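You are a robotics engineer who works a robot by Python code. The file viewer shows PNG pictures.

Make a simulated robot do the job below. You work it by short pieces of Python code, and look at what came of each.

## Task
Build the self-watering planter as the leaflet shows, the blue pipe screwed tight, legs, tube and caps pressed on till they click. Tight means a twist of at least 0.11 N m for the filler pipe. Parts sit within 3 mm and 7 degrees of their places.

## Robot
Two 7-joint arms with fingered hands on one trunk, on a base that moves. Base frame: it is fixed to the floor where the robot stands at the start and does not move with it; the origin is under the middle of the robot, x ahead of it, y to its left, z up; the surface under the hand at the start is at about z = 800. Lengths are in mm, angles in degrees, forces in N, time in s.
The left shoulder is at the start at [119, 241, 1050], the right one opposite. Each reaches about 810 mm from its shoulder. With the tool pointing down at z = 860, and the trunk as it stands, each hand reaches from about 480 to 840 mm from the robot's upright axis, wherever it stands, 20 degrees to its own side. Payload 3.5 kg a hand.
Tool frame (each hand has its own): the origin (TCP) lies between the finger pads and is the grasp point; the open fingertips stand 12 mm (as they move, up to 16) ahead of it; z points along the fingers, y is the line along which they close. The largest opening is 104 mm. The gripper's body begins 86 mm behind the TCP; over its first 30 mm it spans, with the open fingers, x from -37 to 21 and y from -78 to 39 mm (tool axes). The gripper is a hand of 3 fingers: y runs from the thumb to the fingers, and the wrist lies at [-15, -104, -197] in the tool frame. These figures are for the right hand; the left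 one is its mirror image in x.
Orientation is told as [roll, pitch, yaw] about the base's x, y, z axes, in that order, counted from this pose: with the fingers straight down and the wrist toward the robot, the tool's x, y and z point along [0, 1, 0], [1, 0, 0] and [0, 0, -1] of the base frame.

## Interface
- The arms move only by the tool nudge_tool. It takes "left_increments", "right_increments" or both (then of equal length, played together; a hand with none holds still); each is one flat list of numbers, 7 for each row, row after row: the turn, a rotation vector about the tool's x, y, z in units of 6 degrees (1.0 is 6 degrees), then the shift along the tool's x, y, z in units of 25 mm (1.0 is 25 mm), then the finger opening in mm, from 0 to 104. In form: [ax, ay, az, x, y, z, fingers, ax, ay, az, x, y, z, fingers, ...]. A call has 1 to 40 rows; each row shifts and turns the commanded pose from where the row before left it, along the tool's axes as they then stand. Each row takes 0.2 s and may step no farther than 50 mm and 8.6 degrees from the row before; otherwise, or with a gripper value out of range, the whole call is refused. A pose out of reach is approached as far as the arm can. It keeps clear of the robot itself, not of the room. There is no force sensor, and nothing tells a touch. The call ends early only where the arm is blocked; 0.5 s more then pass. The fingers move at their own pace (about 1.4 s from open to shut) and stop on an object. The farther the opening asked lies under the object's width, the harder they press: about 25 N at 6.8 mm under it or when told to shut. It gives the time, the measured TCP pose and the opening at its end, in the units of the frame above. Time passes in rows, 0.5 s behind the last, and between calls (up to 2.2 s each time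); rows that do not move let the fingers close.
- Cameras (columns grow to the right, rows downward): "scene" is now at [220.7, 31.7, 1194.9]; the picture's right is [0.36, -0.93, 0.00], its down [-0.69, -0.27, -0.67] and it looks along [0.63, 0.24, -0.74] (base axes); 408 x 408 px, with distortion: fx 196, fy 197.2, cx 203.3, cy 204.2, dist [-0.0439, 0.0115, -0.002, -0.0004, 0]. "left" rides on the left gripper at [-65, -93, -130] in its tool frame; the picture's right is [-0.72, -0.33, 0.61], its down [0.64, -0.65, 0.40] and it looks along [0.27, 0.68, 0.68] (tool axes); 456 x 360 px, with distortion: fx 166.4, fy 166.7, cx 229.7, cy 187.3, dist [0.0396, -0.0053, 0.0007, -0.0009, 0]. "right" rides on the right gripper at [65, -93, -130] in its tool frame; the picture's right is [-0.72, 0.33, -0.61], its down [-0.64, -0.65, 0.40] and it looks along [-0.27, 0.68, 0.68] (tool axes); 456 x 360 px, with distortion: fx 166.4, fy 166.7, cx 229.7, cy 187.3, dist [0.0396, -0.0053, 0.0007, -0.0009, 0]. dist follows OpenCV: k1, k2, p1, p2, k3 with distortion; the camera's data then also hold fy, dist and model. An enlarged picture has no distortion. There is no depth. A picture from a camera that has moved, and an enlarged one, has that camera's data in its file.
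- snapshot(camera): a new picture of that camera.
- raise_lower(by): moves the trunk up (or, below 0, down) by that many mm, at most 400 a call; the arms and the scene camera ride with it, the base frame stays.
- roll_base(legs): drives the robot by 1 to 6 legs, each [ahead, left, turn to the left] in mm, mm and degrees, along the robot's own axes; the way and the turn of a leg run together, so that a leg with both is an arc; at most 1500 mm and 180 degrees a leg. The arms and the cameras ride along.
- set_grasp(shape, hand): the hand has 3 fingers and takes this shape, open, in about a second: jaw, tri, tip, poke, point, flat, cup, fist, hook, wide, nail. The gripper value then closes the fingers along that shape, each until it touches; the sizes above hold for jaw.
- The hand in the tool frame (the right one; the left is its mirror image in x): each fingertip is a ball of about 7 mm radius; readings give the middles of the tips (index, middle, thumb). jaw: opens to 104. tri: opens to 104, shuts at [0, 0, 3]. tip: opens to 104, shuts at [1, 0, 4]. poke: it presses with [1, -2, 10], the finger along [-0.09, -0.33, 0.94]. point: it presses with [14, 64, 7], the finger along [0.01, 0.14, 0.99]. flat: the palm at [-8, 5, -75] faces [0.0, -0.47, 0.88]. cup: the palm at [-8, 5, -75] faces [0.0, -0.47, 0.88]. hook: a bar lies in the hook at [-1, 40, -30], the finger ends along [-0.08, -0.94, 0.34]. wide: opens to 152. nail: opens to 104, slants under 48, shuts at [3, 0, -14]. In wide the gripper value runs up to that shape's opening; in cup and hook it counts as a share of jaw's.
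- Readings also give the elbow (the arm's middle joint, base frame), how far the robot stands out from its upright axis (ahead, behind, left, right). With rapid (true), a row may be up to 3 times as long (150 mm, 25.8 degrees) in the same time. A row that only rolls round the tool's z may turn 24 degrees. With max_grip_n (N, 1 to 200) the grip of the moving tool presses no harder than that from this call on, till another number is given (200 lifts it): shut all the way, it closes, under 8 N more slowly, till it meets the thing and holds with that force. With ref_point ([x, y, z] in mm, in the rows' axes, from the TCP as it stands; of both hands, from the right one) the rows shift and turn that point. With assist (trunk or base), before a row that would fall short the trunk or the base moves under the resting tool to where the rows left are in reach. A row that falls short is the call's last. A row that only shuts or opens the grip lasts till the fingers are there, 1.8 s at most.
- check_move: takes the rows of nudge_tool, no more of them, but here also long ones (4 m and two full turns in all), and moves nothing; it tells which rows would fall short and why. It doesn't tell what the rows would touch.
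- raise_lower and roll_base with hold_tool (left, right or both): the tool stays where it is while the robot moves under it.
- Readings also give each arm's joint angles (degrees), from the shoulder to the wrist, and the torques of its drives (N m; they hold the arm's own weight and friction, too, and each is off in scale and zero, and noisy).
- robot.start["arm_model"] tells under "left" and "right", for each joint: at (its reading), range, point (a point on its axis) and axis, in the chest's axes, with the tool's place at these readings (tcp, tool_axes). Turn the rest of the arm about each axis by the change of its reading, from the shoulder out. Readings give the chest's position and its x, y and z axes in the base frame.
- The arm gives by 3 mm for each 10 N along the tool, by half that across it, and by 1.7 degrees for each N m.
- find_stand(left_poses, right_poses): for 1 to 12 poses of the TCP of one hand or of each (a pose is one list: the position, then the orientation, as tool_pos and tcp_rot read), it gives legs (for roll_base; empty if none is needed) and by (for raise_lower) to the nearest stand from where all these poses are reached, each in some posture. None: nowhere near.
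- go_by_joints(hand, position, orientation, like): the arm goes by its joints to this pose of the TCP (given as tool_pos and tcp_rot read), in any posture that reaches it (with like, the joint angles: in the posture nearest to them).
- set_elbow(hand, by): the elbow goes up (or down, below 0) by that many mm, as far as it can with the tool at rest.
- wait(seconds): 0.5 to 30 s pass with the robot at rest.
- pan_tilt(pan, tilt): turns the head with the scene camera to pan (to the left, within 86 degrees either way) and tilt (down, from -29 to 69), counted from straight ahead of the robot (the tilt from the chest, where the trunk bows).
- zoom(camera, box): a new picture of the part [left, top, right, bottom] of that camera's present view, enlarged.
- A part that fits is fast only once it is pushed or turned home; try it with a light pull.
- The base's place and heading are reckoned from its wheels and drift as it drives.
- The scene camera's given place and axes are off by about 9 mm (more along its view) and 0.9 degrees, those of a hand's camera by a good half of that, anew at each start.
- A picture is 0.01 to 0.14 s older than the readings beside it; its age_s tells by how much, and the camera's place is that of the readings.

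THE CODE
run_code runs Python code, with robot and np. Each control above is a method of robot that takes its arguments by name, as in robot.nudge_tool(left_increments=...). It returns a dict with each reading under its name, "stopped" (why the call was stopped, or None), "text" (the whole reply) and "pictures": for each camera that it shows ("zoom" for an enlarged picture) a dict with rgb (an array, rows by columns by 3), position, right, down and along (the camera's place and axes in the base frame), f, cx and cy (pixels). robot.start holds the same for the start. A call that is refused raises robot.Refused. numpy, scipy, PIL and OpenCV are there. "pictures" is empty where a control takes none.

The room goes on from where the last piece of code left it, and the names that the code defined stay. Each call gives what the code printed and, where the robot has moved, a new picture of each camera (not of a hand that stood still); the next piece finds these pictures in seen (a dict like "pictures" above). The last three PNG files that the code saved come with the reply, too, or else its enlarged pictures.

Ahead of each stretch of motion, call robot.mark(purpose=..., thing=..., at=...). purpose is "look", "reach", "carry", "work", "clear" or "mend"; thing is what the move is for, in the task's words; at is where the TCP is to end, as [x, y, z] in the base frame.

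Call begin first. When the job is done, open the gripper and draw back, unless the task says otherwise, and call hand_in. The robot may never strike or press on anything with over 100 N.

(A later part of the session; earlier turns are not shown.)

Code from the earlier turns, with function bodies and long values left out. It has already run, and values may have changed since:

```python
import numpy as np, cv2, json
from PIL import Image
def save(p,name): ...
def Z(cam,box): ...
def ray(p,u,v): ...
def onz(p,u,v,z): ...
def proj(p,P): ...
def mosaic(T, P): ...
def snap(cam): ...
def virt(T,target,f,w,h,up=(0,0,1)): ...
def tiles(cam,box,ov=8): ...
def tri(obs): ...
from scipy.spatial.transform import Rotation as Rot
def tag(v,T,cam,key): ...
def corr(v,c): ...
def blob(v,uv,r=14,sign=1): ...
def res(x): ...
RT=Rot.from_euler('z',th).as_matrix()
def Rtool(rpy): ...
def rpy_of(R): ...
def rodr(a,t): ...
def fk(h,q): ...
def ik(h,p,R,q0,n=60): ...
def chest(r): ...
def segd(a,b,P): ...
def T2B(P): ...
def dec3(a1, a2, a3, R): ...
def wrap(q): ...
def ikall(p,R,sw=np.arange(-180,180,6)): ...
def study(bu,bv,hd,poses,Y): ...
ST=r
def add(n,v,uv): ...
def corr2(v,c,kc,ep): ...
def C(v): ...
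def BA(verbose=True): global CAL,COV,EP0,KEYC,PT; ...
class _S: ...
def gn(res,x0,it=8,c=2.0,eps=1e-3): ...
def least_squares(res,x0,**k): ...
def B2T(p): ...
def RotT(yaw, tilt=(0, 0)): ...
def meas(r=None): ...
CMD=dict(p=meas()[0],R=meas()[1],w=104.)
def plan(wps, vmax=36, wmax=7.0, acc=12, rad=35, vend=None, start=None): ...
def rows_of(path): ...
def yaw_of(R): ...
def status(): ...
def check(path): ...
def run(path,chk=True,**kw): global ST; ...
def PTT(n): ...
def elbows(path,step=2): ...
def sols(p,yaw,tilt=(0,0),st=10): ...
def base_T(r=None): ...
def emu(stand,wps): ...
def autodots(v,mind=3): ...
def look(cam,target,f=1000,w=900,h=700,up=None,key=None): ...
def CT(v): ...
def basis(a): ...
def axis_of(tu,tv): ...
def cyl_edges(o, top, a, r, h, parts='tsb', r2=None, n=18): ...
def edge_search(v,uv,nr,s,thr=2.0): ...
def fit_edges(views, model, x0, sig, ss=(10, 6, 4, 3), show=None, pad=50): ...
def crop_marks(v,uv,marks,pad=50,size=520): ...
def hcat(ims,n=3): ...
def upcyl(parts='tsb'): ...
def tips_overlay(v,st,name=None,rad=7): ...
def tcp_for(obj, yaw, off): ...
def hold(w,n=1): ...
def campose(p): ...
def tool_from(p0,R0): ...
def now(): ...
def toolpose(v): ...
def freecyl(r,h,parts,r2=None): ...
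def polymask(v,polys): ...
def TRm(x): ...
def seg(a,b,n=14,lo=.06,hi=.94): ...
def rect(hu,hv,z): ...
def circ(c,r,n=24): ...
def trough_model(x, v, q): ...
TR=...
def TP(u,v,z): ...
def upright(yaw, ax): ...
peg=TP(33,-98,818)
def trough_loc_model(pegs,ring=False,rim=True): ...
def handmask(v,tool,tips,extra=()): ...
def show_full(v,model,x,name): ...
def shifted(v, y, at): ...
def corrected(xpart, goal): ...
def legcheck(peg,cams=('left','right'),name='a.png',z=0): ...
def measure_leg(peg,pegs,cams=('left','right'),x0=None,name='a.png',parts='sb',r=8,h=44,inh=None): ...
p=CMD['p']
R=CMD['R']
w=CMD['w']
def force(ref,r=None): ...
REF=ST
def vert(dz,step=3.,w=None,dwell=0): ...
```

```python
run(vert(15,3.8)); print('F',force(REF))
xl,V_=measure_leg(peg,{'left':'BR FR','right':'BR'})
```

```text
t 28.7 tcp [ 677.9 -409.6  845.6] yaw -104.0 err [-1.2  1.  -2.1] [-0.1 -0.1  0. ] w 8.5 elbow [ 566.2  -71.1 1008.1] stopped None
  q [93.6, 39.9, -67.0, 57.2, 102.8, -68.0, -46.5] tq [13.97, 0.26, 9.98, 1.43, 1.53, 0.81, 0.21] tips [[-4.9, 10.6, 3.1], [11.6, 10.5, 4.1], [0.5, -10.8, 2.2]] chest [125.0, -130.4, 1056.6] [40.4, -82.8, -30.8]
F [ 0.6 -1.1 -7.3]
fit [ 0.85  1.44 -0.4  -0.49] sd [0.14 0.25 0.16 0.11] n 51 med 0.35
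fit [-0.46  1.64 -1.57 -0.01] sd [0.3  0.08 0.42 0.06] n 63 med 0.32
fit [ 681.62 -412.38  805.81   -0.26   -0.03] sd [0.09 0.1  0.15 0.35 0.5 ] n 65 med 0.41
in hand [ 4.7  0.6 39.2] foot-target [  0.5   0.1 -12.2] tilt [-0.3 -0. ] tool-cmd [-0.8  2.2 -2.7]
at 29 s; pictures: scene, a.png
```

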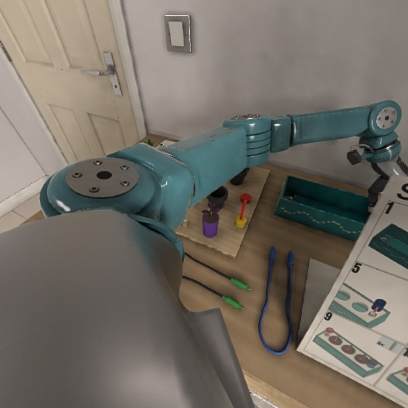

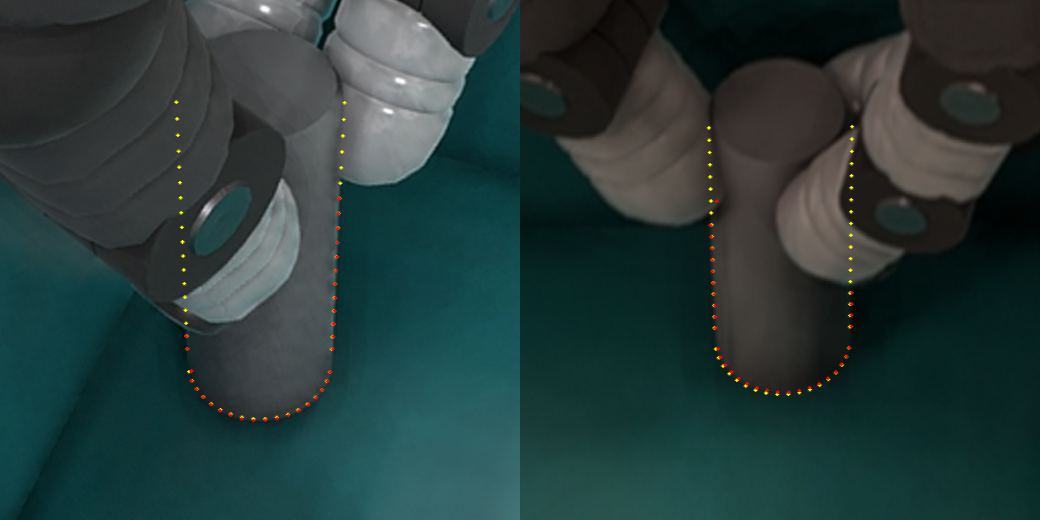

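```python
def release(w,dz0,up,thing):
    robot.mark(purpose='clear',thing=thing,at=list(T2B(CMD['p']+[0,0,up])))
    p=CMD['p']+[0,0,dz0]; R=CMD['R']
    pa=[(p,R,CMD['w'])]*(dz0!=0)+[(p,R,w)]
    pa+=plan([(p+[0,0,up],None,None)],start=dict(p=p,R=R,w=w),vmax=25,acc=9,vend=25)
    return run(pa)
release(20,-3,60,'leg')
LEG={'leg3':[461.4,196.2,851],'leg2':[461.9,236.3,851],'leg1':[462.3,276.3,851]}
def reach_leg(n,via):
    g=tcp_for(LEG[n],-120,[2.6,-0.8,-3.2])
    robot.mark(purpose='reach',thing='leg',at=list(T2B(g)))
    pa=plan(via+[((540,g[1]-90,928),-112,25),(g+[0,0,55],-120,25),(g,-120,25)],rad=[30]*len(via)+[50,25],vend=5,vmax=42)
    print(len(pa)); return run(pa)
reach_leg('leg3',[((660,-330,928),-102,25),((620,-60,932),-102,25)])
v=look('left',np.array(LEG['leg3'])-[0,0,16],1000,700,600,up=(0,-1,0)); 
fit_edges([v],upcyl('rt'),LEG['leg3']+[8,44],[2,2,.01,.01,.01],show='a.png',pad=120); now()
```

```text
t 31.4 tcp [ 680.1 -410.6  905.5] yaw -104.0 err [1.  0.  0.8] [ 0. -0.  0.] w 19.6 elbow [ 567.5  -77.3 1040.7] stopped None
  q [101.4, 38.9, -68.2, 54.7, 104.3, -73.6, -44.2] tq [11.17, -1.29, 6.61, 0.88, 0.64, 0.51, 0.06] tips [[-6.4, 17.3, 4.3], [11.4, 16.6, 3.5], [0.6, -17.4, 3.2]] chest [125.6, -129.7, 1054.3] [40.4, -82.8, -30.8]
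22
t 37.3 tcp [458.3 196.8 850.4] yaw -119.9 err [-0.5  0.   2.6] [0.1 0.3 0.1] w 23.1 elbow [251.2 288.7 994. ] stopped None
  q [-60.4, 32.3, 91.2, 109.2, 119.1, -112.8, -100.9] tq [-3.76, 0.66, 6.69, 0.49, 0.58, -0.19, 0.11] tips [[-5.7, 19.7, 3.7], [11.0, 18.9, 4.2], [0.6, -20.1, 2.9]] chest [125.4, -129.7, 1054.8] [40.4, -82.8, -30.8]
fit [460.83 195.42 851.     8.    44.  ] sd [0.04 0.09 0.01 0.01 0.01] n 35 med 0.42
now [457.56 198.3  850.33] err [-1.19  1.49  2.53] [0.11 0.27 0.05]
at 37 s; pictures: scene, left, a.png
```

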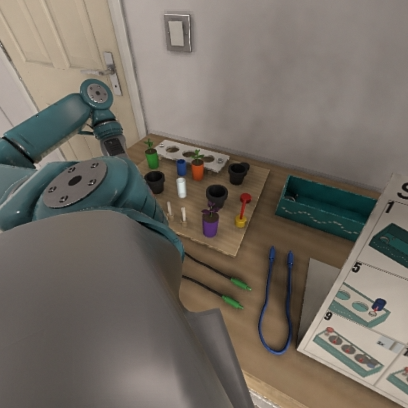

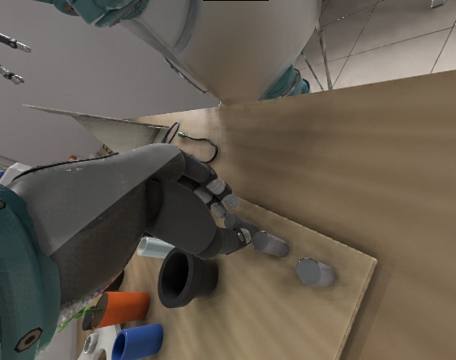

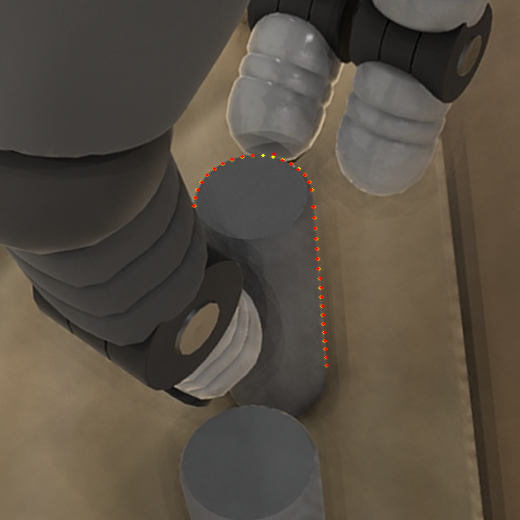

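```python
def adjust_close(v,xobj,off,w,gain=1.0,**kw):
    p,R=toolpose(v); cur=R.T@(np.array(xobj)-p); d=R@(cur-np.array(off))*gain; print('obj in tool',cur,'shift',d)
    q=CMD['p']+d; pa=([(q,CMD['R'],CMD['w'])] if np.linalg.norm(d)>0.8 else [])
    if not pa: q=CMD['p']
    return run(pa+[(q,CMD['R'],w)],chk=False,**kw)
adjust_close(v,[460.83,195.42,851],[2.6,-0.8,-2.3],4)
def carry_leg(peg,yaw,hz=46):
    robot.mark(purpose='carry',thing='leg',at=list(T2B(peg+[0,0,26])))
    p=CMD['p']; Rg=upright(yaw,INH0[1]); hov=tcp_for(peg+[0,0,hz],Rg,INH0[0])
    pa=plan([(p+[0,0,82],None,None),((560,70,935),-110,None),((630,-60,934),-100,None),([hov[0],hov[1]+15,928],Rg,None),(hov,Rg,None)],rad=[35,50,50,18],vend=7,vmax=42)
    return run(pa)
INH0=(np.array([3.3,.2,38.1]),np.array([0,.05,-1.])/np.linalg.norm([0,.05,1]))
if 8<ST['left_width']<18:
    peg=TP(-33,-98,818); carry_leg(peg,-85)
    INH=INH0; xl,V_=measure_leg(peg+[0,0,30],{'left':'','right':''},parts='tsb'); save(V_[0],'b.png')
```

```text
obj in tool [ 4.3  0.9 -0.7] shift [ 0.6 -2.3 -1.6]
t 39.0 tcp [458.4 195.1 847.5] yaw -119.9 err [-0.9  0.6  1.3] [0.1 0.3 0.1] w 9.6 elbow [249.6 287.1 995. ] stopped None
  q [-60.2, 32.4, 90.7, 109.5, 118.7, -112.4, -100.7] tq [-4.13, 0.63, 6.86, 0.73, 0.89, -0.26, 0.11] tips [[-5.6, 12.9, 3.5], [11.3, 10.7, 5.4], [-0.9, -10.2, 1.7]] chest [125.4, -129.6, 1054.8] [40.4, -82.8, -30.8]
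t 40.4 tcp [464.7 184.2 920. ] yaw -119.0 err [-147.   593.7   18. ] [  2.9  -1.1 -33.9] w 8.1 elbow [ 261.   292.4 1025.2] stopped None
  q [-66.0, 35.9, 103.6, 109.5, 129.4, -115.3, -92.0] tq [-3.55, -0.49, 6.36, -0.33, 0.67, -0.11, 0.05] tips [[-6.9, 12.6, 3.4], [11.3, 10.7, 5.4], [0.1, -10.4, 3.1]] chest [125.4, -129.7, 1054.6] [40.4, -82.8, -30.8]
fit [ 0.06  0.15 -0.38 -0.01] sd [0.66 1.45 0.63 0.1 ] n 10 med 1.37
fit [-1.57 -1.54 -1.23 -0.67] sd [0.26 0.07 0.35 0.06] n 81 med 0.22
numpy/_core/fromnumeric.py:3860: RuntimeWarning: Mean of empty slice.
  return _methods._mean(a, axis=axis, dtype=dtype,
numpy/_core/_methods.py:144: RuntimeWarning: invalid value encountered in scalar divide
  ret = ret.dtype.type(ret / rcount)
fit [468.68 182.38 881.56  -1.83  -2.42] sd [1.  1.  1.  1.5 1.5] n 0 med nan
in hand [ 3.3  0.2 38.1] foot-target [-146.5  593.7   33.6] tilt [-1.8 -2.4] tool-cmd [-146.1  593.7   17.6]
at 40 s; pictures: scene, left, a.png, b.png
```

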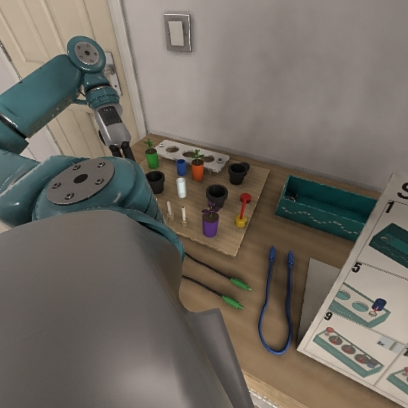

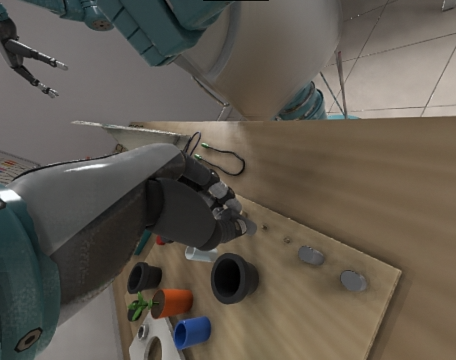

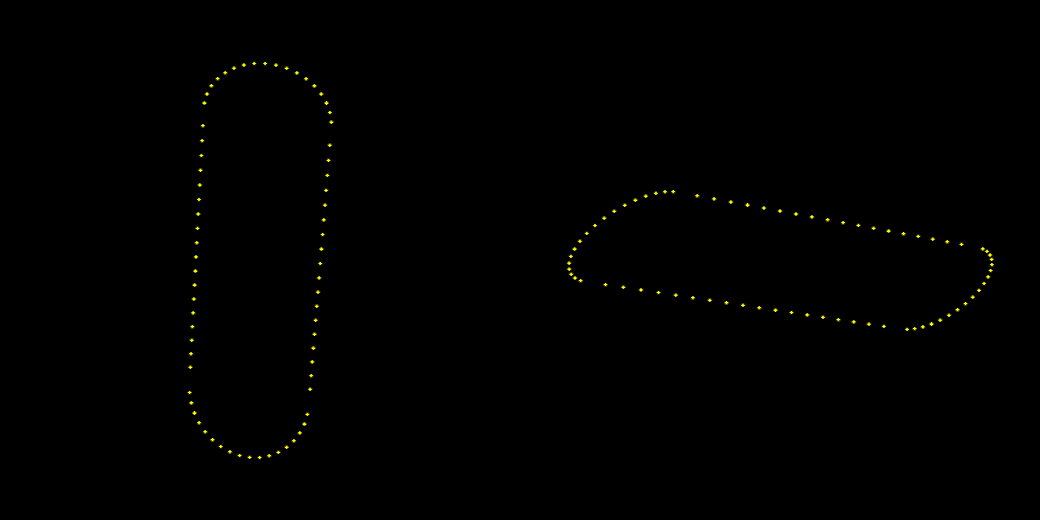

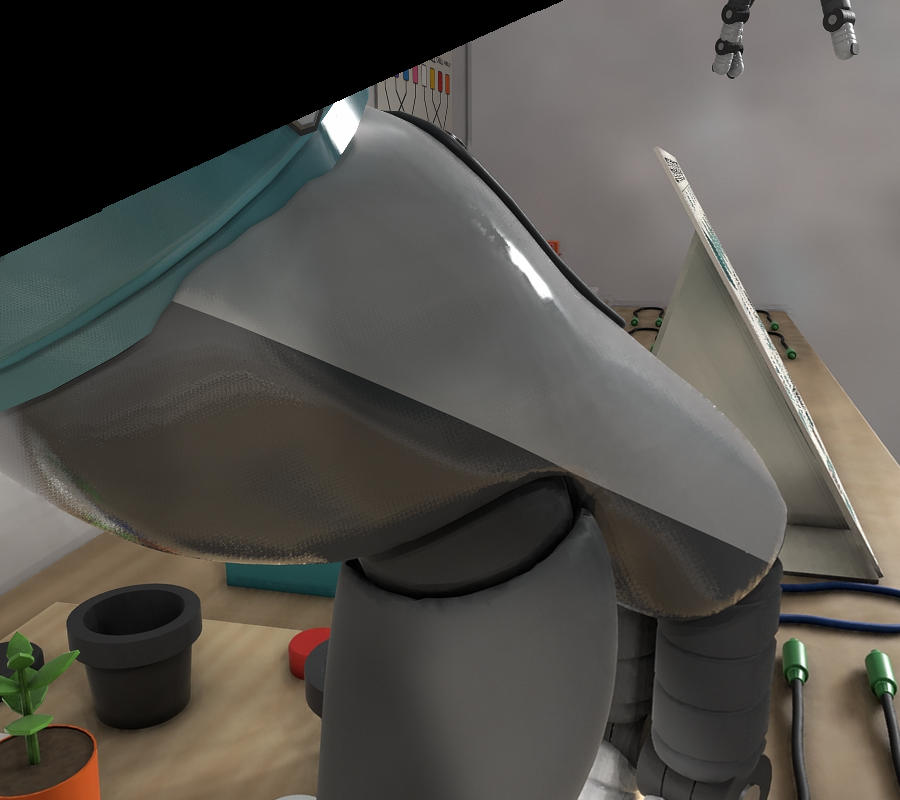

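```python
print(ST['text'])
t=robot.check_move(left_increments=[0,0,0,0,0,0,4])['text']; print(t)
p,R=meas(); print([T2B(p+R@np.array(t)) for t in ST['left_fingertips']]); now()
```

```text
time: 40.4
left_tool_pos: [395.1, 306.2, 920.0]
left_tcp_rot: [0.5, 0.2, -102.8]
left_width: 8.1
left_shape: jaw
left_fingertips: [[-6.9, 12.6, 3.4], [11.3, 10.7, 5.4], [0.1, -10.4, 3.1]]
left_joint angles: [-66.0, 35.9, 103.6, 109.5, 129.4, -115.3, -92.0]
left_joint torques: [-3.55, -0.49, 6.36, -0.33, 0.67, -0.11, 0.05]
left_elbow: [169.3, 353.5, 1025.2]
left hand out of reach, approached as far as the arm can: row 4 (row 4: joint 1, 6 at its end (1 is at the shoulder); short by 10.0 mm and 0.0 degrees)
right_tool_pos: [495.9, -393.4, 1140.9]
right_tcp_rot: [0.1, -0.1, -30.9]
right_width: 103.7
right_shape: jaw
right_fingertips: [[6.8, 58.4, 2.9], [-11.1, 59.3, 4.2], [0.3, -58.7, 1.7]]
right_joint angles: [125.6, 9.4, -57.3, 81.6, 66.3, -115.2, 61.7]
right_joint torques: [10.03, 1.95, 4.46, -0.13, -0.24, 0.36, -0.07]
right_elbow: [244.2, -510.4, 1164.8]
left joints allow a turn about the tool's z of: [0.0, -120.0]
trunk travel left (down, up): [-150.0, 604.0]
robot x, y, heading: [40.4, -82.8, -30.8]
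stands out: [630.0, 240.0, 674.0, 338.0]
chest position: [125.4, -129.7, 1054.6]
chest axes: [[0.8251, -0.4918, -0.2782], [0.512, 0.859, 0.0], [0.239, -0.1424, 0.9605]]
head pan, tilt: [72.0, 45.9]
every row is in reach
left fingertips at the last pose, as now bent (base frame): [[388.0, 296.0, 916.0], [406.0, 293.0, 915.0], [400.0, 315.0, 916.0]]
[array([385.6, 295.4, 916.5]), array([403.8, 293.3, 914.7]), array([397.5, 316.3, 916.9])]
now [465.63 184.36 919.26] err [-146.06  593.85   17.21] [  2.89  -1.06 -33.93]
at 40 s; pictures: scene
```

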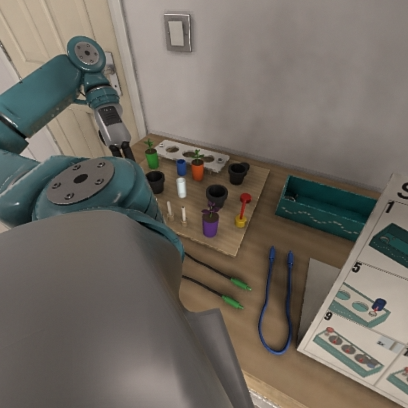

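```python
import re
def tips_of(rows):
    t=robot.check_move(left_increments=[float(x) for x in rows])['text']; return np.array(eval(re.search(r'base frame\): (\[\[.*\]\])',t).group(1)))
def sync():
    w=CMD['w']; T0=tips_of([0,0,0,0,0,0,w]).mean(0)
    A=np.array([(tips_of([0,0,0]+list(e*60)+[w]).mean(0)-T0)/1500 for e in np.eye(3)]).T; U_,_,Vt=np.linalg.svd(A); R=U_@Vt
    ds=np.random.RandomState(0).uniform(-3,3,(5,3)); tp=np.mean(ST['left_fingertips'],0)
    p=np.mean([tips_of([0,0,0]+list(d/25)+[w]).mean(0)-R@(tp+d) for d in ds],0)
    print('sync: was',CMD['p'],'is',B2T(p),'dR',np.degrees(Rot.from_matrix(RT.T@R@CMD['R'].T).as_rotvec())); CMD.update(p=B2T(p),R=RT.T@R)
sync(); print(meas()[0],yaw_of(CMD['R']))
Rg=upright(-85,INH0[1]); hov=tcp_for(peg+[0,0,46],Rg,INH0[0])
pa=plan([((500,160,925),-95,None),((575,50,928),-80,None),((630,-60,930),-82,None),([hov[0],hov[1]+15,926],Rg,None),(hov,Rg,None)],rad=[35,50,50,18],vend=7,vmax=42)
print(check(pa)); elbows(pa)
```

```text
sync: was [ 611.7 -409.5  902. ] is [466.9 182.9 919.2] dR [  2.9  -0.8 -33.9]
[464.7 184.2 920. ] -118.87689278881274
every row is in reach
left fingertips at the last pose, as now bent (base frame): [[700.0, -237.0, 899.0], [716.0, -229.0, 898.0], [698.0, -214.0, 898.0]]
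[468.8 181.6 919.5] -118 (1035, 1091)
[480.7 173.4 921.6] -109 (1001, 1073)
[502.3 154.9 924.8] -96 (968, 1075)
[545.3  93.5 926.8] -86 (922, 1208)
[587.9  23.6 928.5] -81 (908, 1225)
[621.1 -50.3 929.6] -82 (909, 1233)
[ 626.2 -130.2  929.2] -83 (893, 1288)
[ 621.7 -212.1  928.2] -83 (889, 1244)
[ 617.2 -293.9  927.2] -84 (892, 1240)
[ 612.7 -375.8  926.2] -85 (896, 1230)
[ 611.7 -407.   906.1] -85 (890, 1211)
[ 611.7 -409.5  902. ] -85 (888, 1208)
at 40 s; pictures: scene
```

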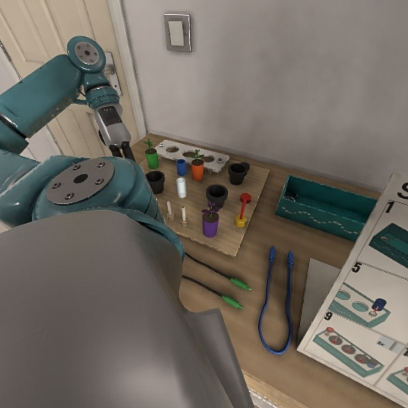

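```python
def run(path,chk=True,**kw):
    global ST
    if chk:
        t=check(path)
        if not t.startswith('every row'): print('NOT RUN:',t); raise RuntimeError('not in reach')
    ST=robot.nudge_tool(left_increments=rows_of(path),**kw)
    CMD.update(p=path[-1][0],R=path[-1][1],w=path[-1][2]); status()
    odd=[l for l in ST['text'].split('\n') if not re.match(r'(time|left_|right_|trunk|robot x|stands|chest|head|left joints allow|right joints allow)',l)]
    if odd: print(odd)
    if ST['stopped'] or 'out of reach' in ST['text']: sync(); raise RuntimeError('ended early')
    return ST
run(pa)
INH=INH0; xl,V_=measure_leg(peg+[0,0,30],{'left':'','right':''},parts='tsb'); save(V_[0],'b.png')
```

```text
t 45.5 tcp [ 611.1 -409.7  902.3] yaw -85.1 err [-0.6 -0.3  0.3] [-0.  -0.  -0.1] w 7.8 elbow [ 565.3  -20.9 1117. ] stopped None
  q [-53.5, 131.3, 68.1, 90.5, 102.9, -43.9, 0.8] tq [10.0, 0.4, 8.57, -1.21, 0.14, 0.73, 0.1] tips [[-5.4, 10.6, 3.7], [12.6, 9.8, 3.7], [0.1, -10.4, 3.1]] chest [124.6, -129.4, 1055.5] [40.4, -82.8, -30.8]
fit [-0.67 -1.45 -0.01 -0.6 ] sd [0.11 0.2  0.17 0.07] n 46 med 0.08
fit [-7.95 -0.2   9.84 -0.81] sd [0.75 0.17 1.24 0.08] n 48 med 0.26
fit [ 617.23 -409.78  863.85   -1.58    1.33] sd [0.1  0.08 0.15 0.45 0.49] n 64 med 0.24
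in hand [ 3.4  0.9 37.8] foot-target [ 2.1  1.5 15.8] tilt [-1.6  1.3] tool-cmd [ 2.1  2.2 -0.5]
at 45 s; pictures: scene, left, a.png, b.png
```

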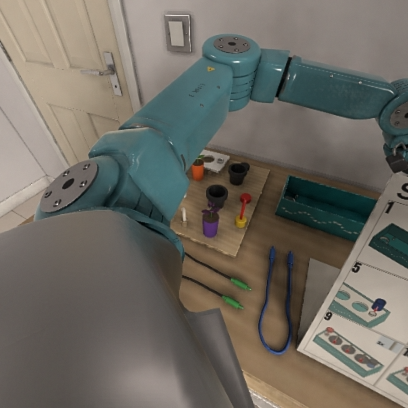

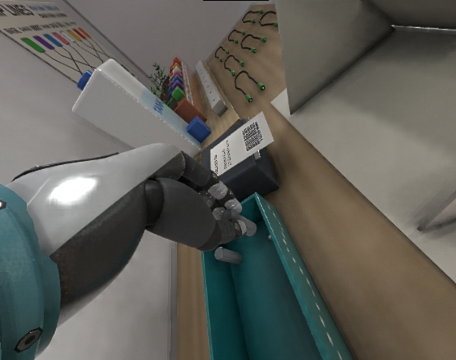

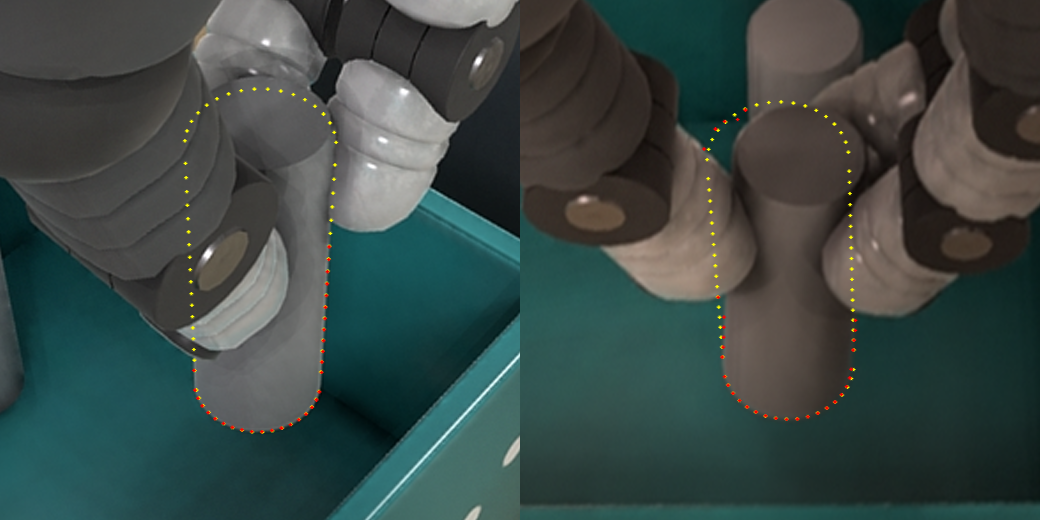

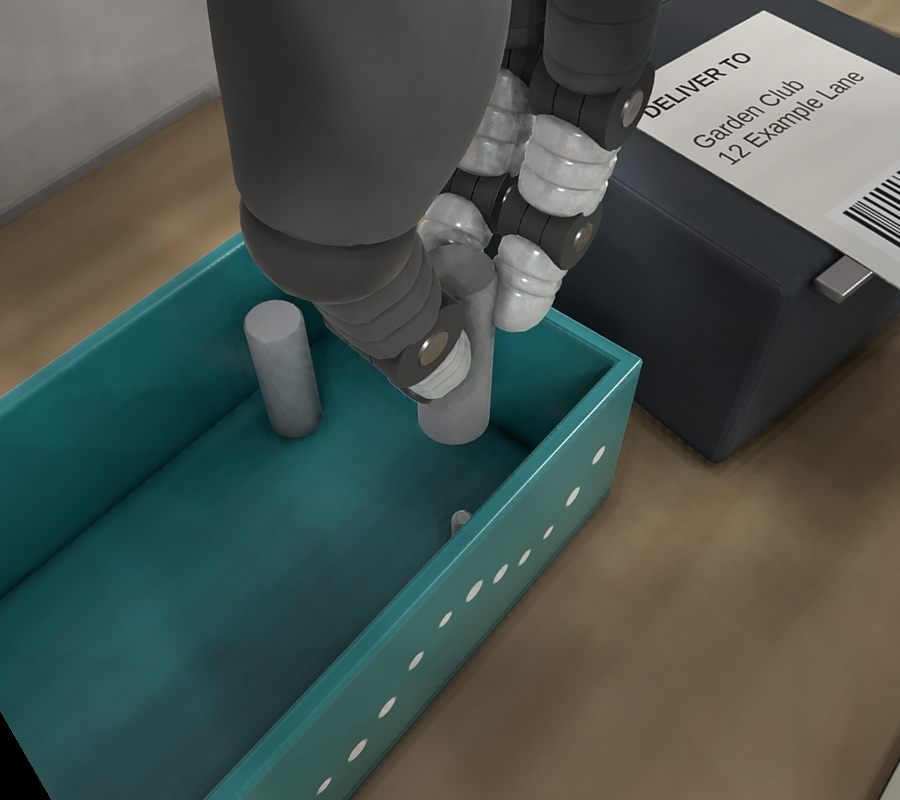

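```python
_R0,_c0=TRm(TR); DOTS=np.array([_R0.T@(PTT('d%d'%i)-_c0) for i in range(26)]); TR[10]=806.3
SEATED=['BR']; PG=dict(BL=(33,98),BR=(33,-98),FL=(-33,98),FR=(-33,-98))
def tpose(y):
    x=TR.copy(); x[0]+=y[0]; x[1]+=y[1]; x[2]+=y[3]; Rz,c=TRm(x); return Rz,c+[0,0,y[2]]
def find_dots(v,q,y,R=2.2):
    Rz,c=tpose(y); P=DOTS@Rz.T+c; uv=proj(q,P); h,w=v['rgb'].shape[:2]; out=[]
    for i in range(26):
        ray_=q['position']-P[i]; D=np.linalg.norm(ray_)
        if -(ray_@Rz[:,0])/D<0.16: continue
        rr=int(v['f']*3.6/D)+3; u,vv=uv[i]; k2=int(R*rr)
        if not(k2+rr+2<u<w-k2-rr-2 and k2+rr+2<vv<h-k2-rr-2): continue
        u0,v0=int(u),int(vv)
        if v.get('mask') is not None and v['mask'][v0,u0]: continue
        g=v['rgb'][v0-k2:v0+k2+1,u0-k2:u0+k2+1].astype(float)
        if np.median(g[...,1]-g[...,0])<8: continue
        m=(g[...,0]>np.median(g[...,0])+40).astype(np.uint8); k,lab,st,ce=cv2.connectedComponentsWithStats(m)
        if k<2: continue
        j=1+np.argmin(np.linalg.norm(ce[1:]-k2,axis=1))
        if np.linalg.norm(ce[j]-k2)>rr*1.3 or st[j,4]<12 or max(st[j,2:4])>2*rr: continue
        out.append((i,blob(v,(u0-k2+ce[j][0],v0-k2+ce[j][1]),rr)))
    return out
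EXTRA=[None]
def localize(v,pegs='',ring=False,legs=None,sig=(1.5,1.5,1.2,.3),y0=None,ss=(14,8,4,3),extra=None):
    q=CT(v); y0=np.zeros(4) if y0 is None else np.array(y0,float); y=y0.copy(); base=trough_loc_model(pegs,ring); legs=SEATED if legs is None else legs
    def model(y):
        P,Tn=base(y,v,q); Rz,c=tpose(y); E=[(P,Tn)]
        for n in legs: E.append(cyl_edges(q['position'],Rz@np.array(PG[n]+(850.3,))+c,np.array([0,0,1.]),8,40,'ts',n=10))
        if extra: E+=extra(Rz,c,q['position'])
        return np.vstack([e[0] for e in E]),np.vstack([e[1] for e in E])
    for s in ss:
        dd=find_dots(v,q,y); I=[i for i,b in dd]; B=np.array([b for i,b in dd]).reshape(-1,2)
        P,Tn=model(y); uv=proj(q,P); t=proj(q,P+.05*Tn)-uv; t/=np.linalg.norm(t,axis=1)[:,None]; nr=np.c_[-t[:,1],t[:,0]]
        off,ok=edge_search(v,np.clip(uv,-99,9999),nr,s); m=uv+off[:,None]*nr; ok&=((P-q['position'])@q['along']>30)
        def res(z):
            Rz,c=tpose(z); return np.r_[(z-y0)/np.array(sig),(((proj(q,model(z)[0])-m)*nr).sum(1)/1.5)[ok],((proj(q,DOTS[I]@Rz.T+c)-B)/.6).ravel()]
        so=gn(res,y,it=4,c=.7); y=so.x
    im=v['rgb'].copy(); Rz,c=tpose(y)
    for pts,col in((proj(q,model(y)[0])[ok],(255,255,0)),(proj(q,DOTS[I]@Rz.T+c),(255,0,0))):
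        for p in pts: cv2.circle(im,tuple(int(z) for z in np.round(p*8)),11,col,-1,cv2.LINE_AA,3)
    v['locim']=im
    with np.printoptions(precision=2): print(' loc',v['cam'],y,'sd',np.sqrt(np.diag(np.linalg.inv(so.jac.T@so.jac))),'edges',ok.sum(),'dots',len(I),'med %.2f'%np.median(np.abs(so.fun[4:])))
    return y
for v in V_:
    v['p0']=v['p0raw']
tl=toolpose(V_[0])
Y=[]
for v in V_:
    v['mask']=handmask(v,tl,ST['left_fingertips'],[[(INH[0]-[0,0,3],10),(INH[0]+INH[1]*44,9)]]); Y.append(localize(v))
vsc=look('scene',(620,-230,840),1500,900,800); vsc['mask']=None; Y.append(localize(vsc,'BL',legs=[]))
Image.fromarray(np.hstack([V_[0]['locim'],V_[1]['locim']])).save('a.png'); Image.fromarray(vsc['locim']).save('b.png')
```

```text
loc left [-0.78 -1.3   0.09 -0.53] sd [0.1  0.09 0.17 0.05] edges 60 dots 9 med 0.22
 loc right [-1.92 -1.45 -0.58 -0.74] sd [0.24 0.06 0.37 0.06] edges 63 dots 12 med 0.34
 loc scene [-1.07 -1.57  0.2  -0.57] sd [0.29 0.09 0.23 0.05] edges 140 dots 18 med 0.18
at 45 s; pictures: a.png, b.png
```

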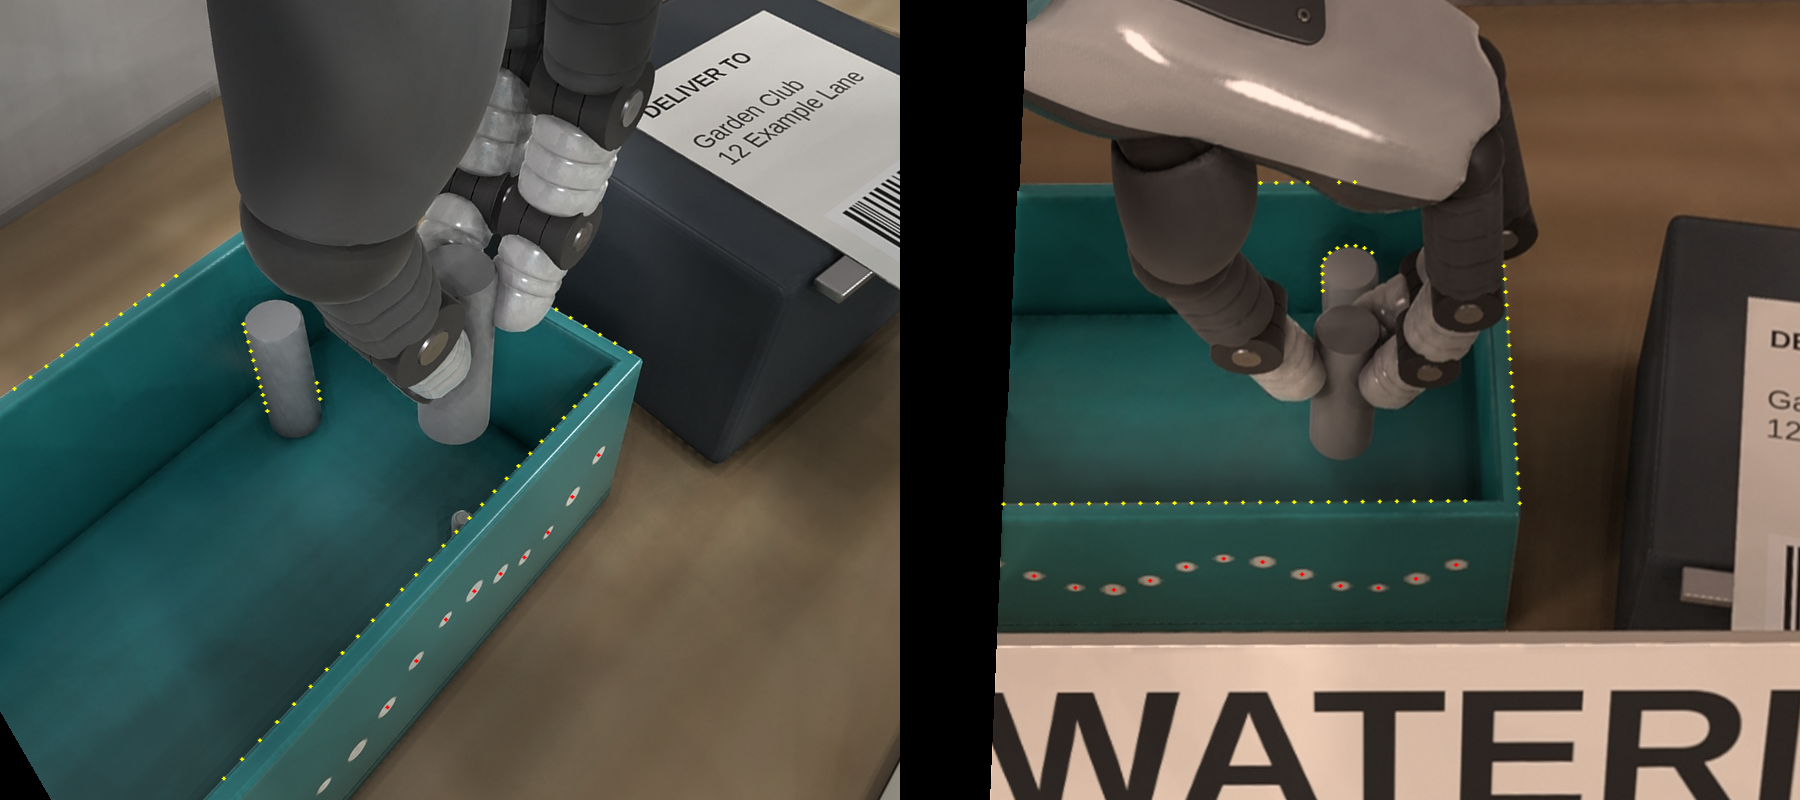

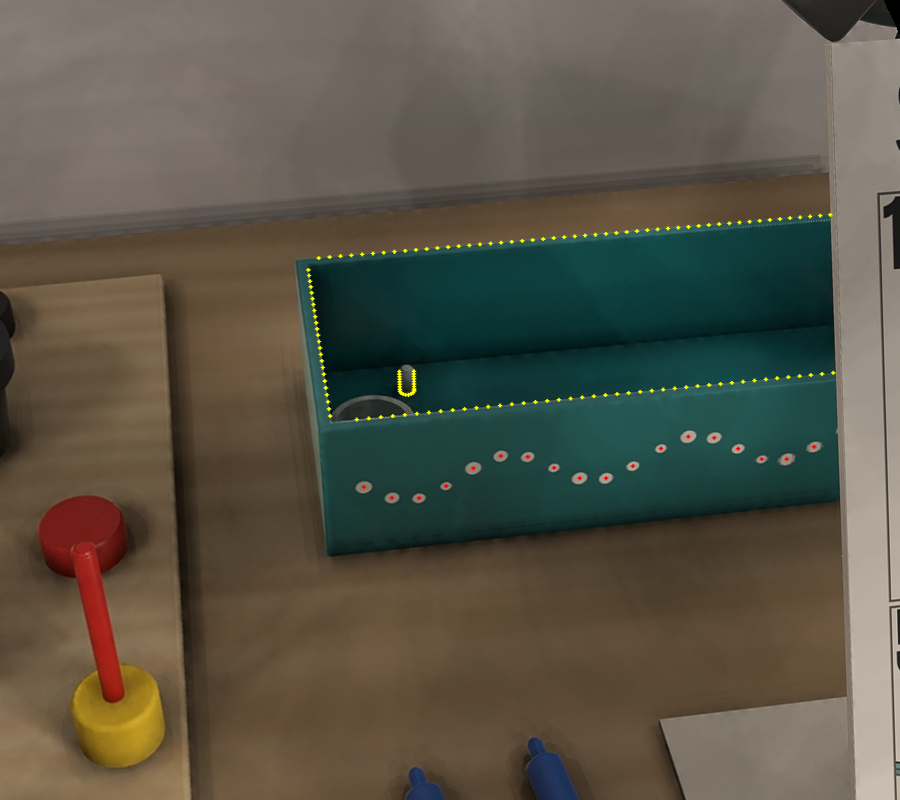

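```python
def move_trough(y):
    global TR; TR=TR.copy(); TR[0]+=y[0]; TR[1]+=y[1]; TR[2]+=y[3]; print('trough',TR[:3])
move_trough([-1.0,-1.45,0,-.57]); peg=TP(-33,-98,818)
def handmask(v,tool,tips,extra=(),grow=1.0):
    q=CT(v); p,R=tool; m=np.zeros(v['rgb'].shape[:2],np.uint8); i_,m_,t_=[np.array(t,float) for t in tips]
    k=np.clip((-t_[1]-10)/50,0,1)
    chains=[[(t_,6.8),(t_+[0,-11+8*k,-16],9),(t_+[0,-23+22*k,-42],10.5),(np.array([0,-38,-80]),16)]]
    for f in(i_,m_): chains.append([(f,6.6),(f+[0,8-6*k,-9],8),(f+[0,17-17*k,-30],9.5),(np.array([f[0],32,-70]),11),(np.array([f[0],20,-90]),16)])
    if v['cam']=='left' and grow==1.0: chains=chains[:1]
    for ch in chains+list(extra):
        for (a,ra),(b,rb) in zip(ch[:-1],ch[1:]):
            for s in np.linspace(0,1,12):
                c=p+R@(np.array(a)*(1-s)+np.array(b)*s); d=(c-q['position'])@q['along']
                if d>20: cv2.circle(m,tuple(int(z) for z in proj(q,c)),int(grow*v['f']*(ra*(1-s)+rb*s)/d),1,-1)
    return m>0
def edge_score(views,model,x):
    s=0
    for v in views:
        q=CT(v); P,Tn=model(x,v,q); uv=proj(q,P); t=proj(q,P+.05*Tn)-uv; t/=np.linalg.norm(t,axis=1)[:,None]; off,ok=edge_search(v,uv,np.c_[-t[:,1],t[:,0]],3); s+=np.exp(-.5*(off[ok]/.8)**2).sum()
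    return s
import io,contextlib
def fit_multi(views,model,x0,sig,starts,name,ss=(6,4,3)):
    best=None
    for d in starts:
        with contextlib.redirect_stdout(io.StringIO()): x=fit_edges(views,model,np.array(x0)+d,sig,ss=ss)
        s=edge_score(views,model,x)
        if best is None or s>best[0]: best=(s,x)
    return fit_edges(views,model,best[1],sig,ss=(3,),show=name)
TILTS=[np.array([0,0,0,a,b]) for a,b in[(0,0),(2,0),(-2,0),(0,2),(0,-2),(2,2),(-2,-2),(2,-2),(-2,2)]]
def views_at(at,cams,pegs,r,h,ring=False,inh=None,extra=None,f=None):
    inh=inh or INH; V_=[]; tl=None
    for c in cams:
        v=look(c,at,(f or {}).get(c,{'left':900,'right':1900,'scene':1700}[c]),900,800)
        if tl is None: tl=toolpose(v)
        v['mask']=handmask(v,tl,ST['left_fingertips'],[[(inh[0]-[0,0,3],r+2),(inh[0]+inh[1]*h,r+1)]],1.15)
        v['y']=localize(v,pegs.get(c,''),ring,extra=extra); shifted(v,v['y'],at)
        if c=='left': tl=toolpose(v)
        v['mask']=handmask(v,tl,ST['left_fingertips']); V_.append(v)
    return V_,tl
def measure_leg(tgt,pegs={},cams=('left','right'),name='a.png',parts='tsb',r=8,h=44,dz=20,upd=True,ring=False,extra=None,sig=(1,1,1,2,2),r2=None):
    global INH
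    V_,tl=views_at(tgt+[0,0,dz],cams,pegs,r,h,ring,extra=extra)
    a=tl[1]@INH[1]; x0=np.r_[tl[0]+tl[1]@INH[0],np.degrees(a[:2]/a[2])]
    x=fit_multi(V_,freecyl(r,h,parts,r2),x0,sig,TILTS,name)
    inh=(tl[1].T@(x[:3]-tl[0]),tl[1].T@axis_of(*x[3:5]))
    if upd: INH=inh
    print('in hand',inh[0],inh[1][:2]*57.3,'foot-target',x[:3]-tgt,'tilt',x[3:5],'tool-cmd',tl[0]-CMD['p'])
    return x,V_
xl,V_=measure_leg(peg,dz=45)
```

```text
trough [ 649.  -315.4   -1.6]
 loc left [0.3  0.08 0.07 0.  ] sd [0.09 0.09 0.17 0.05] edges 58 dots 10 med 0.23
 loc right [-0.79  0.01 -0.81 -0.2 ] sd [0.24 0.07 0.37 0.06] edges 61 dots 12 med 0.27
fit [ 614.12 -409.63  866.17   -0.18    0.43] sd [0.07 0.06 0.11 0.17 0.16] n 90 med 0.28
in hand [ 2.3 -0.3 35.3] [-0.3  2.4] foot-target [ 0.9  2.8 48.2] tilt [-0.2  0.4] tool-cmd [ 0.1  1.1 -0.6]
at 45 s; pictures: a.png
```

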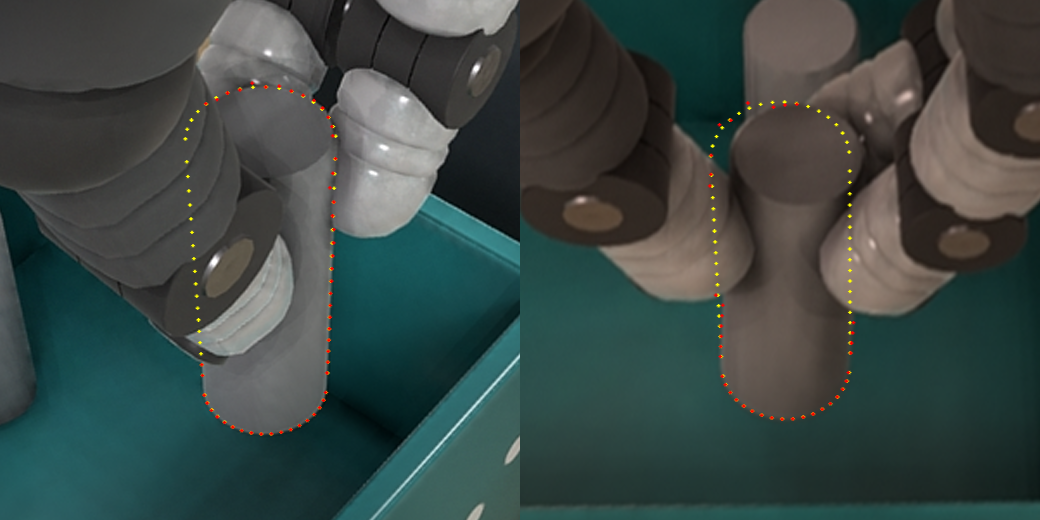

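```python
va=look('left',xl[:3]+[0,0,25],2600,700,800); vb=look('right',xl[:3]+[0,0,25],6500,700,800)
Image.fromarray(np.clip(np.hstack([va['rgb'],vb['rgb']]).astype(float)*1.5,0,255).astype(np.uint8)).save('a.png')
```

```text
at 45 s; pictures: a.png
```

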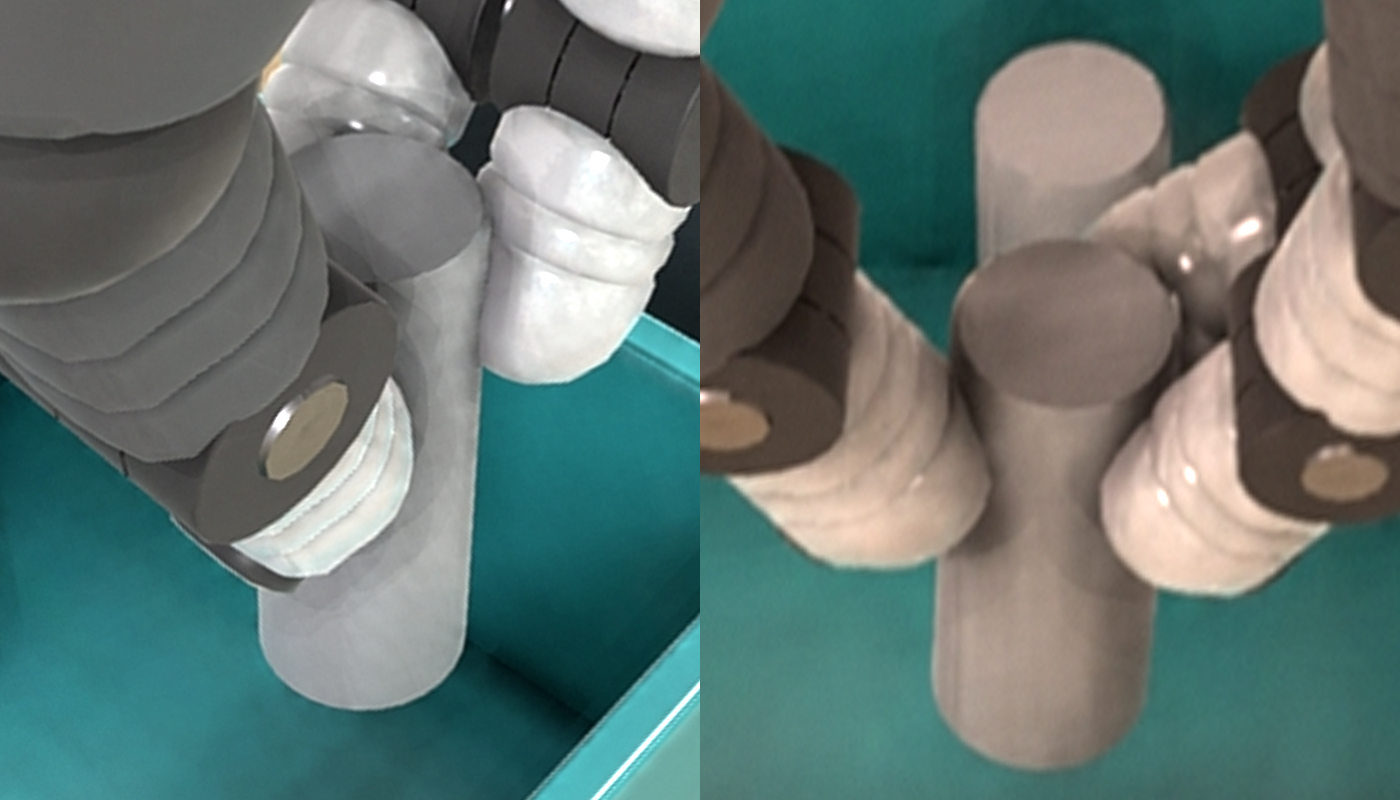

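```python
xl[3:5]=[0.8,-2.2]; tl=toolpose(V_[0]); INH=(tl[1].T@(xl[:3]-tl[0]),tl[1].T@axis_of(*xl[3:5])); print(INH)
robot.mark(purpose='carry',thing='leg',at=list(T2B(peg+[0,0,38])))
p1,R1=corrected(xl,peg+[0,0,3])
run(plan([(p1+[0,0,25],R1,None),(p1,None,None)],vmax=14,acc=9,vend=4,rad=10))
def foot_by_tool(tgt,pegs={},cams=('left','right'),r=8,h=44,dz=30,ring=False,extra=None):
    V_,tl=views_at(tgt+[0,0,dz],cams,pegs,r,h,ring,extra=extra); a=tl[1]@INH[1]; x=np.r_[tl[0]+tl[1]@INH[0],np.degrees(a[:2]/a[2])]
    print('foot-target',x[:3]-tgt,'tilt',x[3:5],'tool-cmd',tl[0]-CMD['p']); ims=[]
    for v in V_:
        q=CT(v); uv=proj(q,freecyl(r,h,'tfsb')(x,v,q)[0]); ims.append(crop_marks(v,uv,[(uv,(255,255,0))],50,650))
    Image.fromarray(np.hstack(ims)).save('a.png'); return x,V_
xl,V_=foot_by_tool(peg)
```

```text
(array([ 2.3, -0.3, 35.3]), array([ 0. ,  0.1, -1. ]))
t 47.0 tcp [ 610.7 -410.2  857.1] yaw -85.1 err [0.4 0.7 0.3] [ 0.  -0.2  0. ] w 7.6 elbow [ 567.7  -18.9 1106.6] stopped None
  q [-53.7, 131.3, 60.3, 93.8, 98.9, -33.0, 3.9] tq [9.6, 0.66, 8.41, -1.22, 0.09, 0.79, 0.08] tips [[-5.4, 10.6, 3.7], [10.7, 10.9, 3.7], [0.1, -10.4, 3.1]] chest [125.3, -130.2, 1054.1] [40.4, -82.8, -30.8]
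 loc left [ 0.38 -1.36  0.26 -0.04] sd [0.11 0.12 0.15 0.06] edges 28 dots 9 med 0.20
 loc right [-1.08  0.   -0.39 -0.16] sd [0.26 0.07 0.39 0.06] edges 43 dots 12 med 0.30
foot-target [-0.2 -0.4  3. ] tilt [-0.4  0.1] tool-cmd [-0.4  0.7 -0.7]
at 47 s; pictures: scene, left, a.png
```

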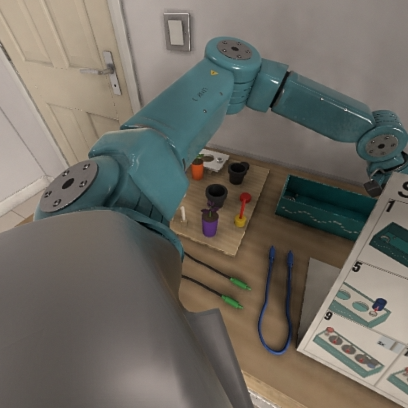

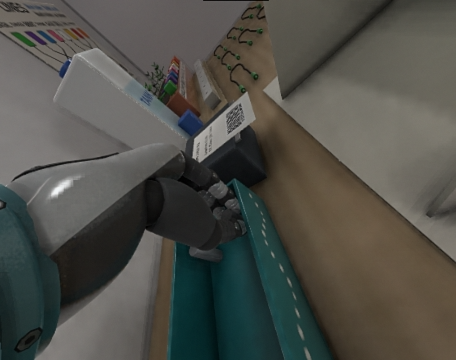

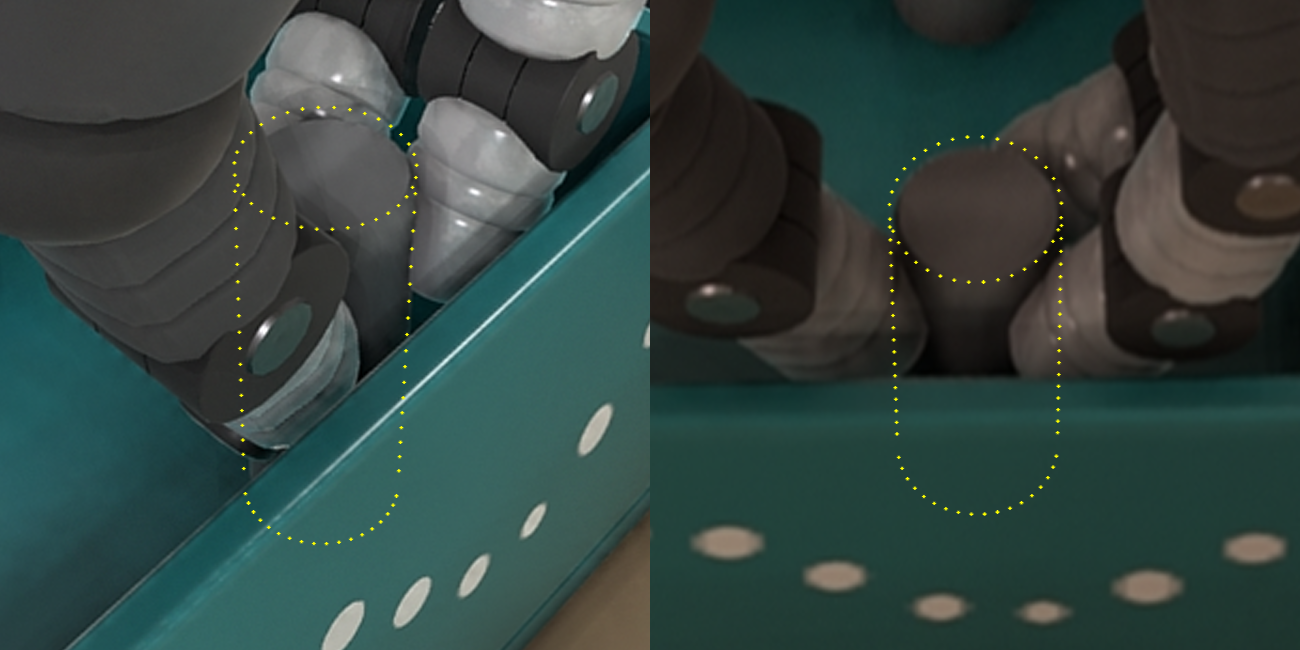

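```python
def slide_on(x,tgt,depth,thing,lim=4.0):
    global REF; REF=ST; d=tgt-x[:3]; p=CMD['p']; R=CMD['R']; w=CMD['w']
    robot.mark(purpose='work',thing=thing,at=list(T2B(p+d-[0,0,depth])))
    tot=-d[2]+depth; n=int(np.ceil(tot/3)); pa=[(p+[d[0],d[1],-min(1.0,-d[2]/2)],R,w)]+[(p+[d[0],d[1],-1-(tot-1)*(i+1)/n],R,w) for i in range(n)]
    run(pa); F=force(REF); print('F',F); return F[2]<lim
ok=slide_on(xl,peg,6,'leg')
if ok:
    run(vert(-5.7-10,3.2)); print('F',force(REF))
xl,V_=foot_by_tool(peg)
```

```text
t 48.4 tcp [ 610.9 -411.5  853.2] yaw -85.3 err [ 0.5 -1.   5.4] [-0.5 -0.3 -0.2] w 8.9 elbow [ 565.3  -23.7 1117.9] stopped None
  q [-52.2, 132.4, 56.6, 93.5, 100.9, -30.1, 3.2] tq [5.72, 0.41, 2.12, -0.78, -0.1, -0.71, 0.0] tips [[-5.3, 12.0, 2.8], [10.7, 10.9, 3.7], [-0.2, -9.0, 2.3]] chest [124.0, -129.6, 1054.8] [40.5, -82.9, -30.8]
F [-1.2 -1.9  9.9]
 loc left [ 0.66  0.7   1.32 -0.07] sd [0.11 0.12 0.15 0.06] edges 29 dots 9 med 0.08
 loc right [0.96 0.11 0.02 0.03] sd [0.26 0.07 0.4  0.07] edges 36 dots 12 med 0.18
foot-target [-0.7 -2.1 -0.2] tilt [-0.4  0.4] tool-cmd [-1.  -1.2  5.1]
at 48 s; pictures: scene, left, a.png
```

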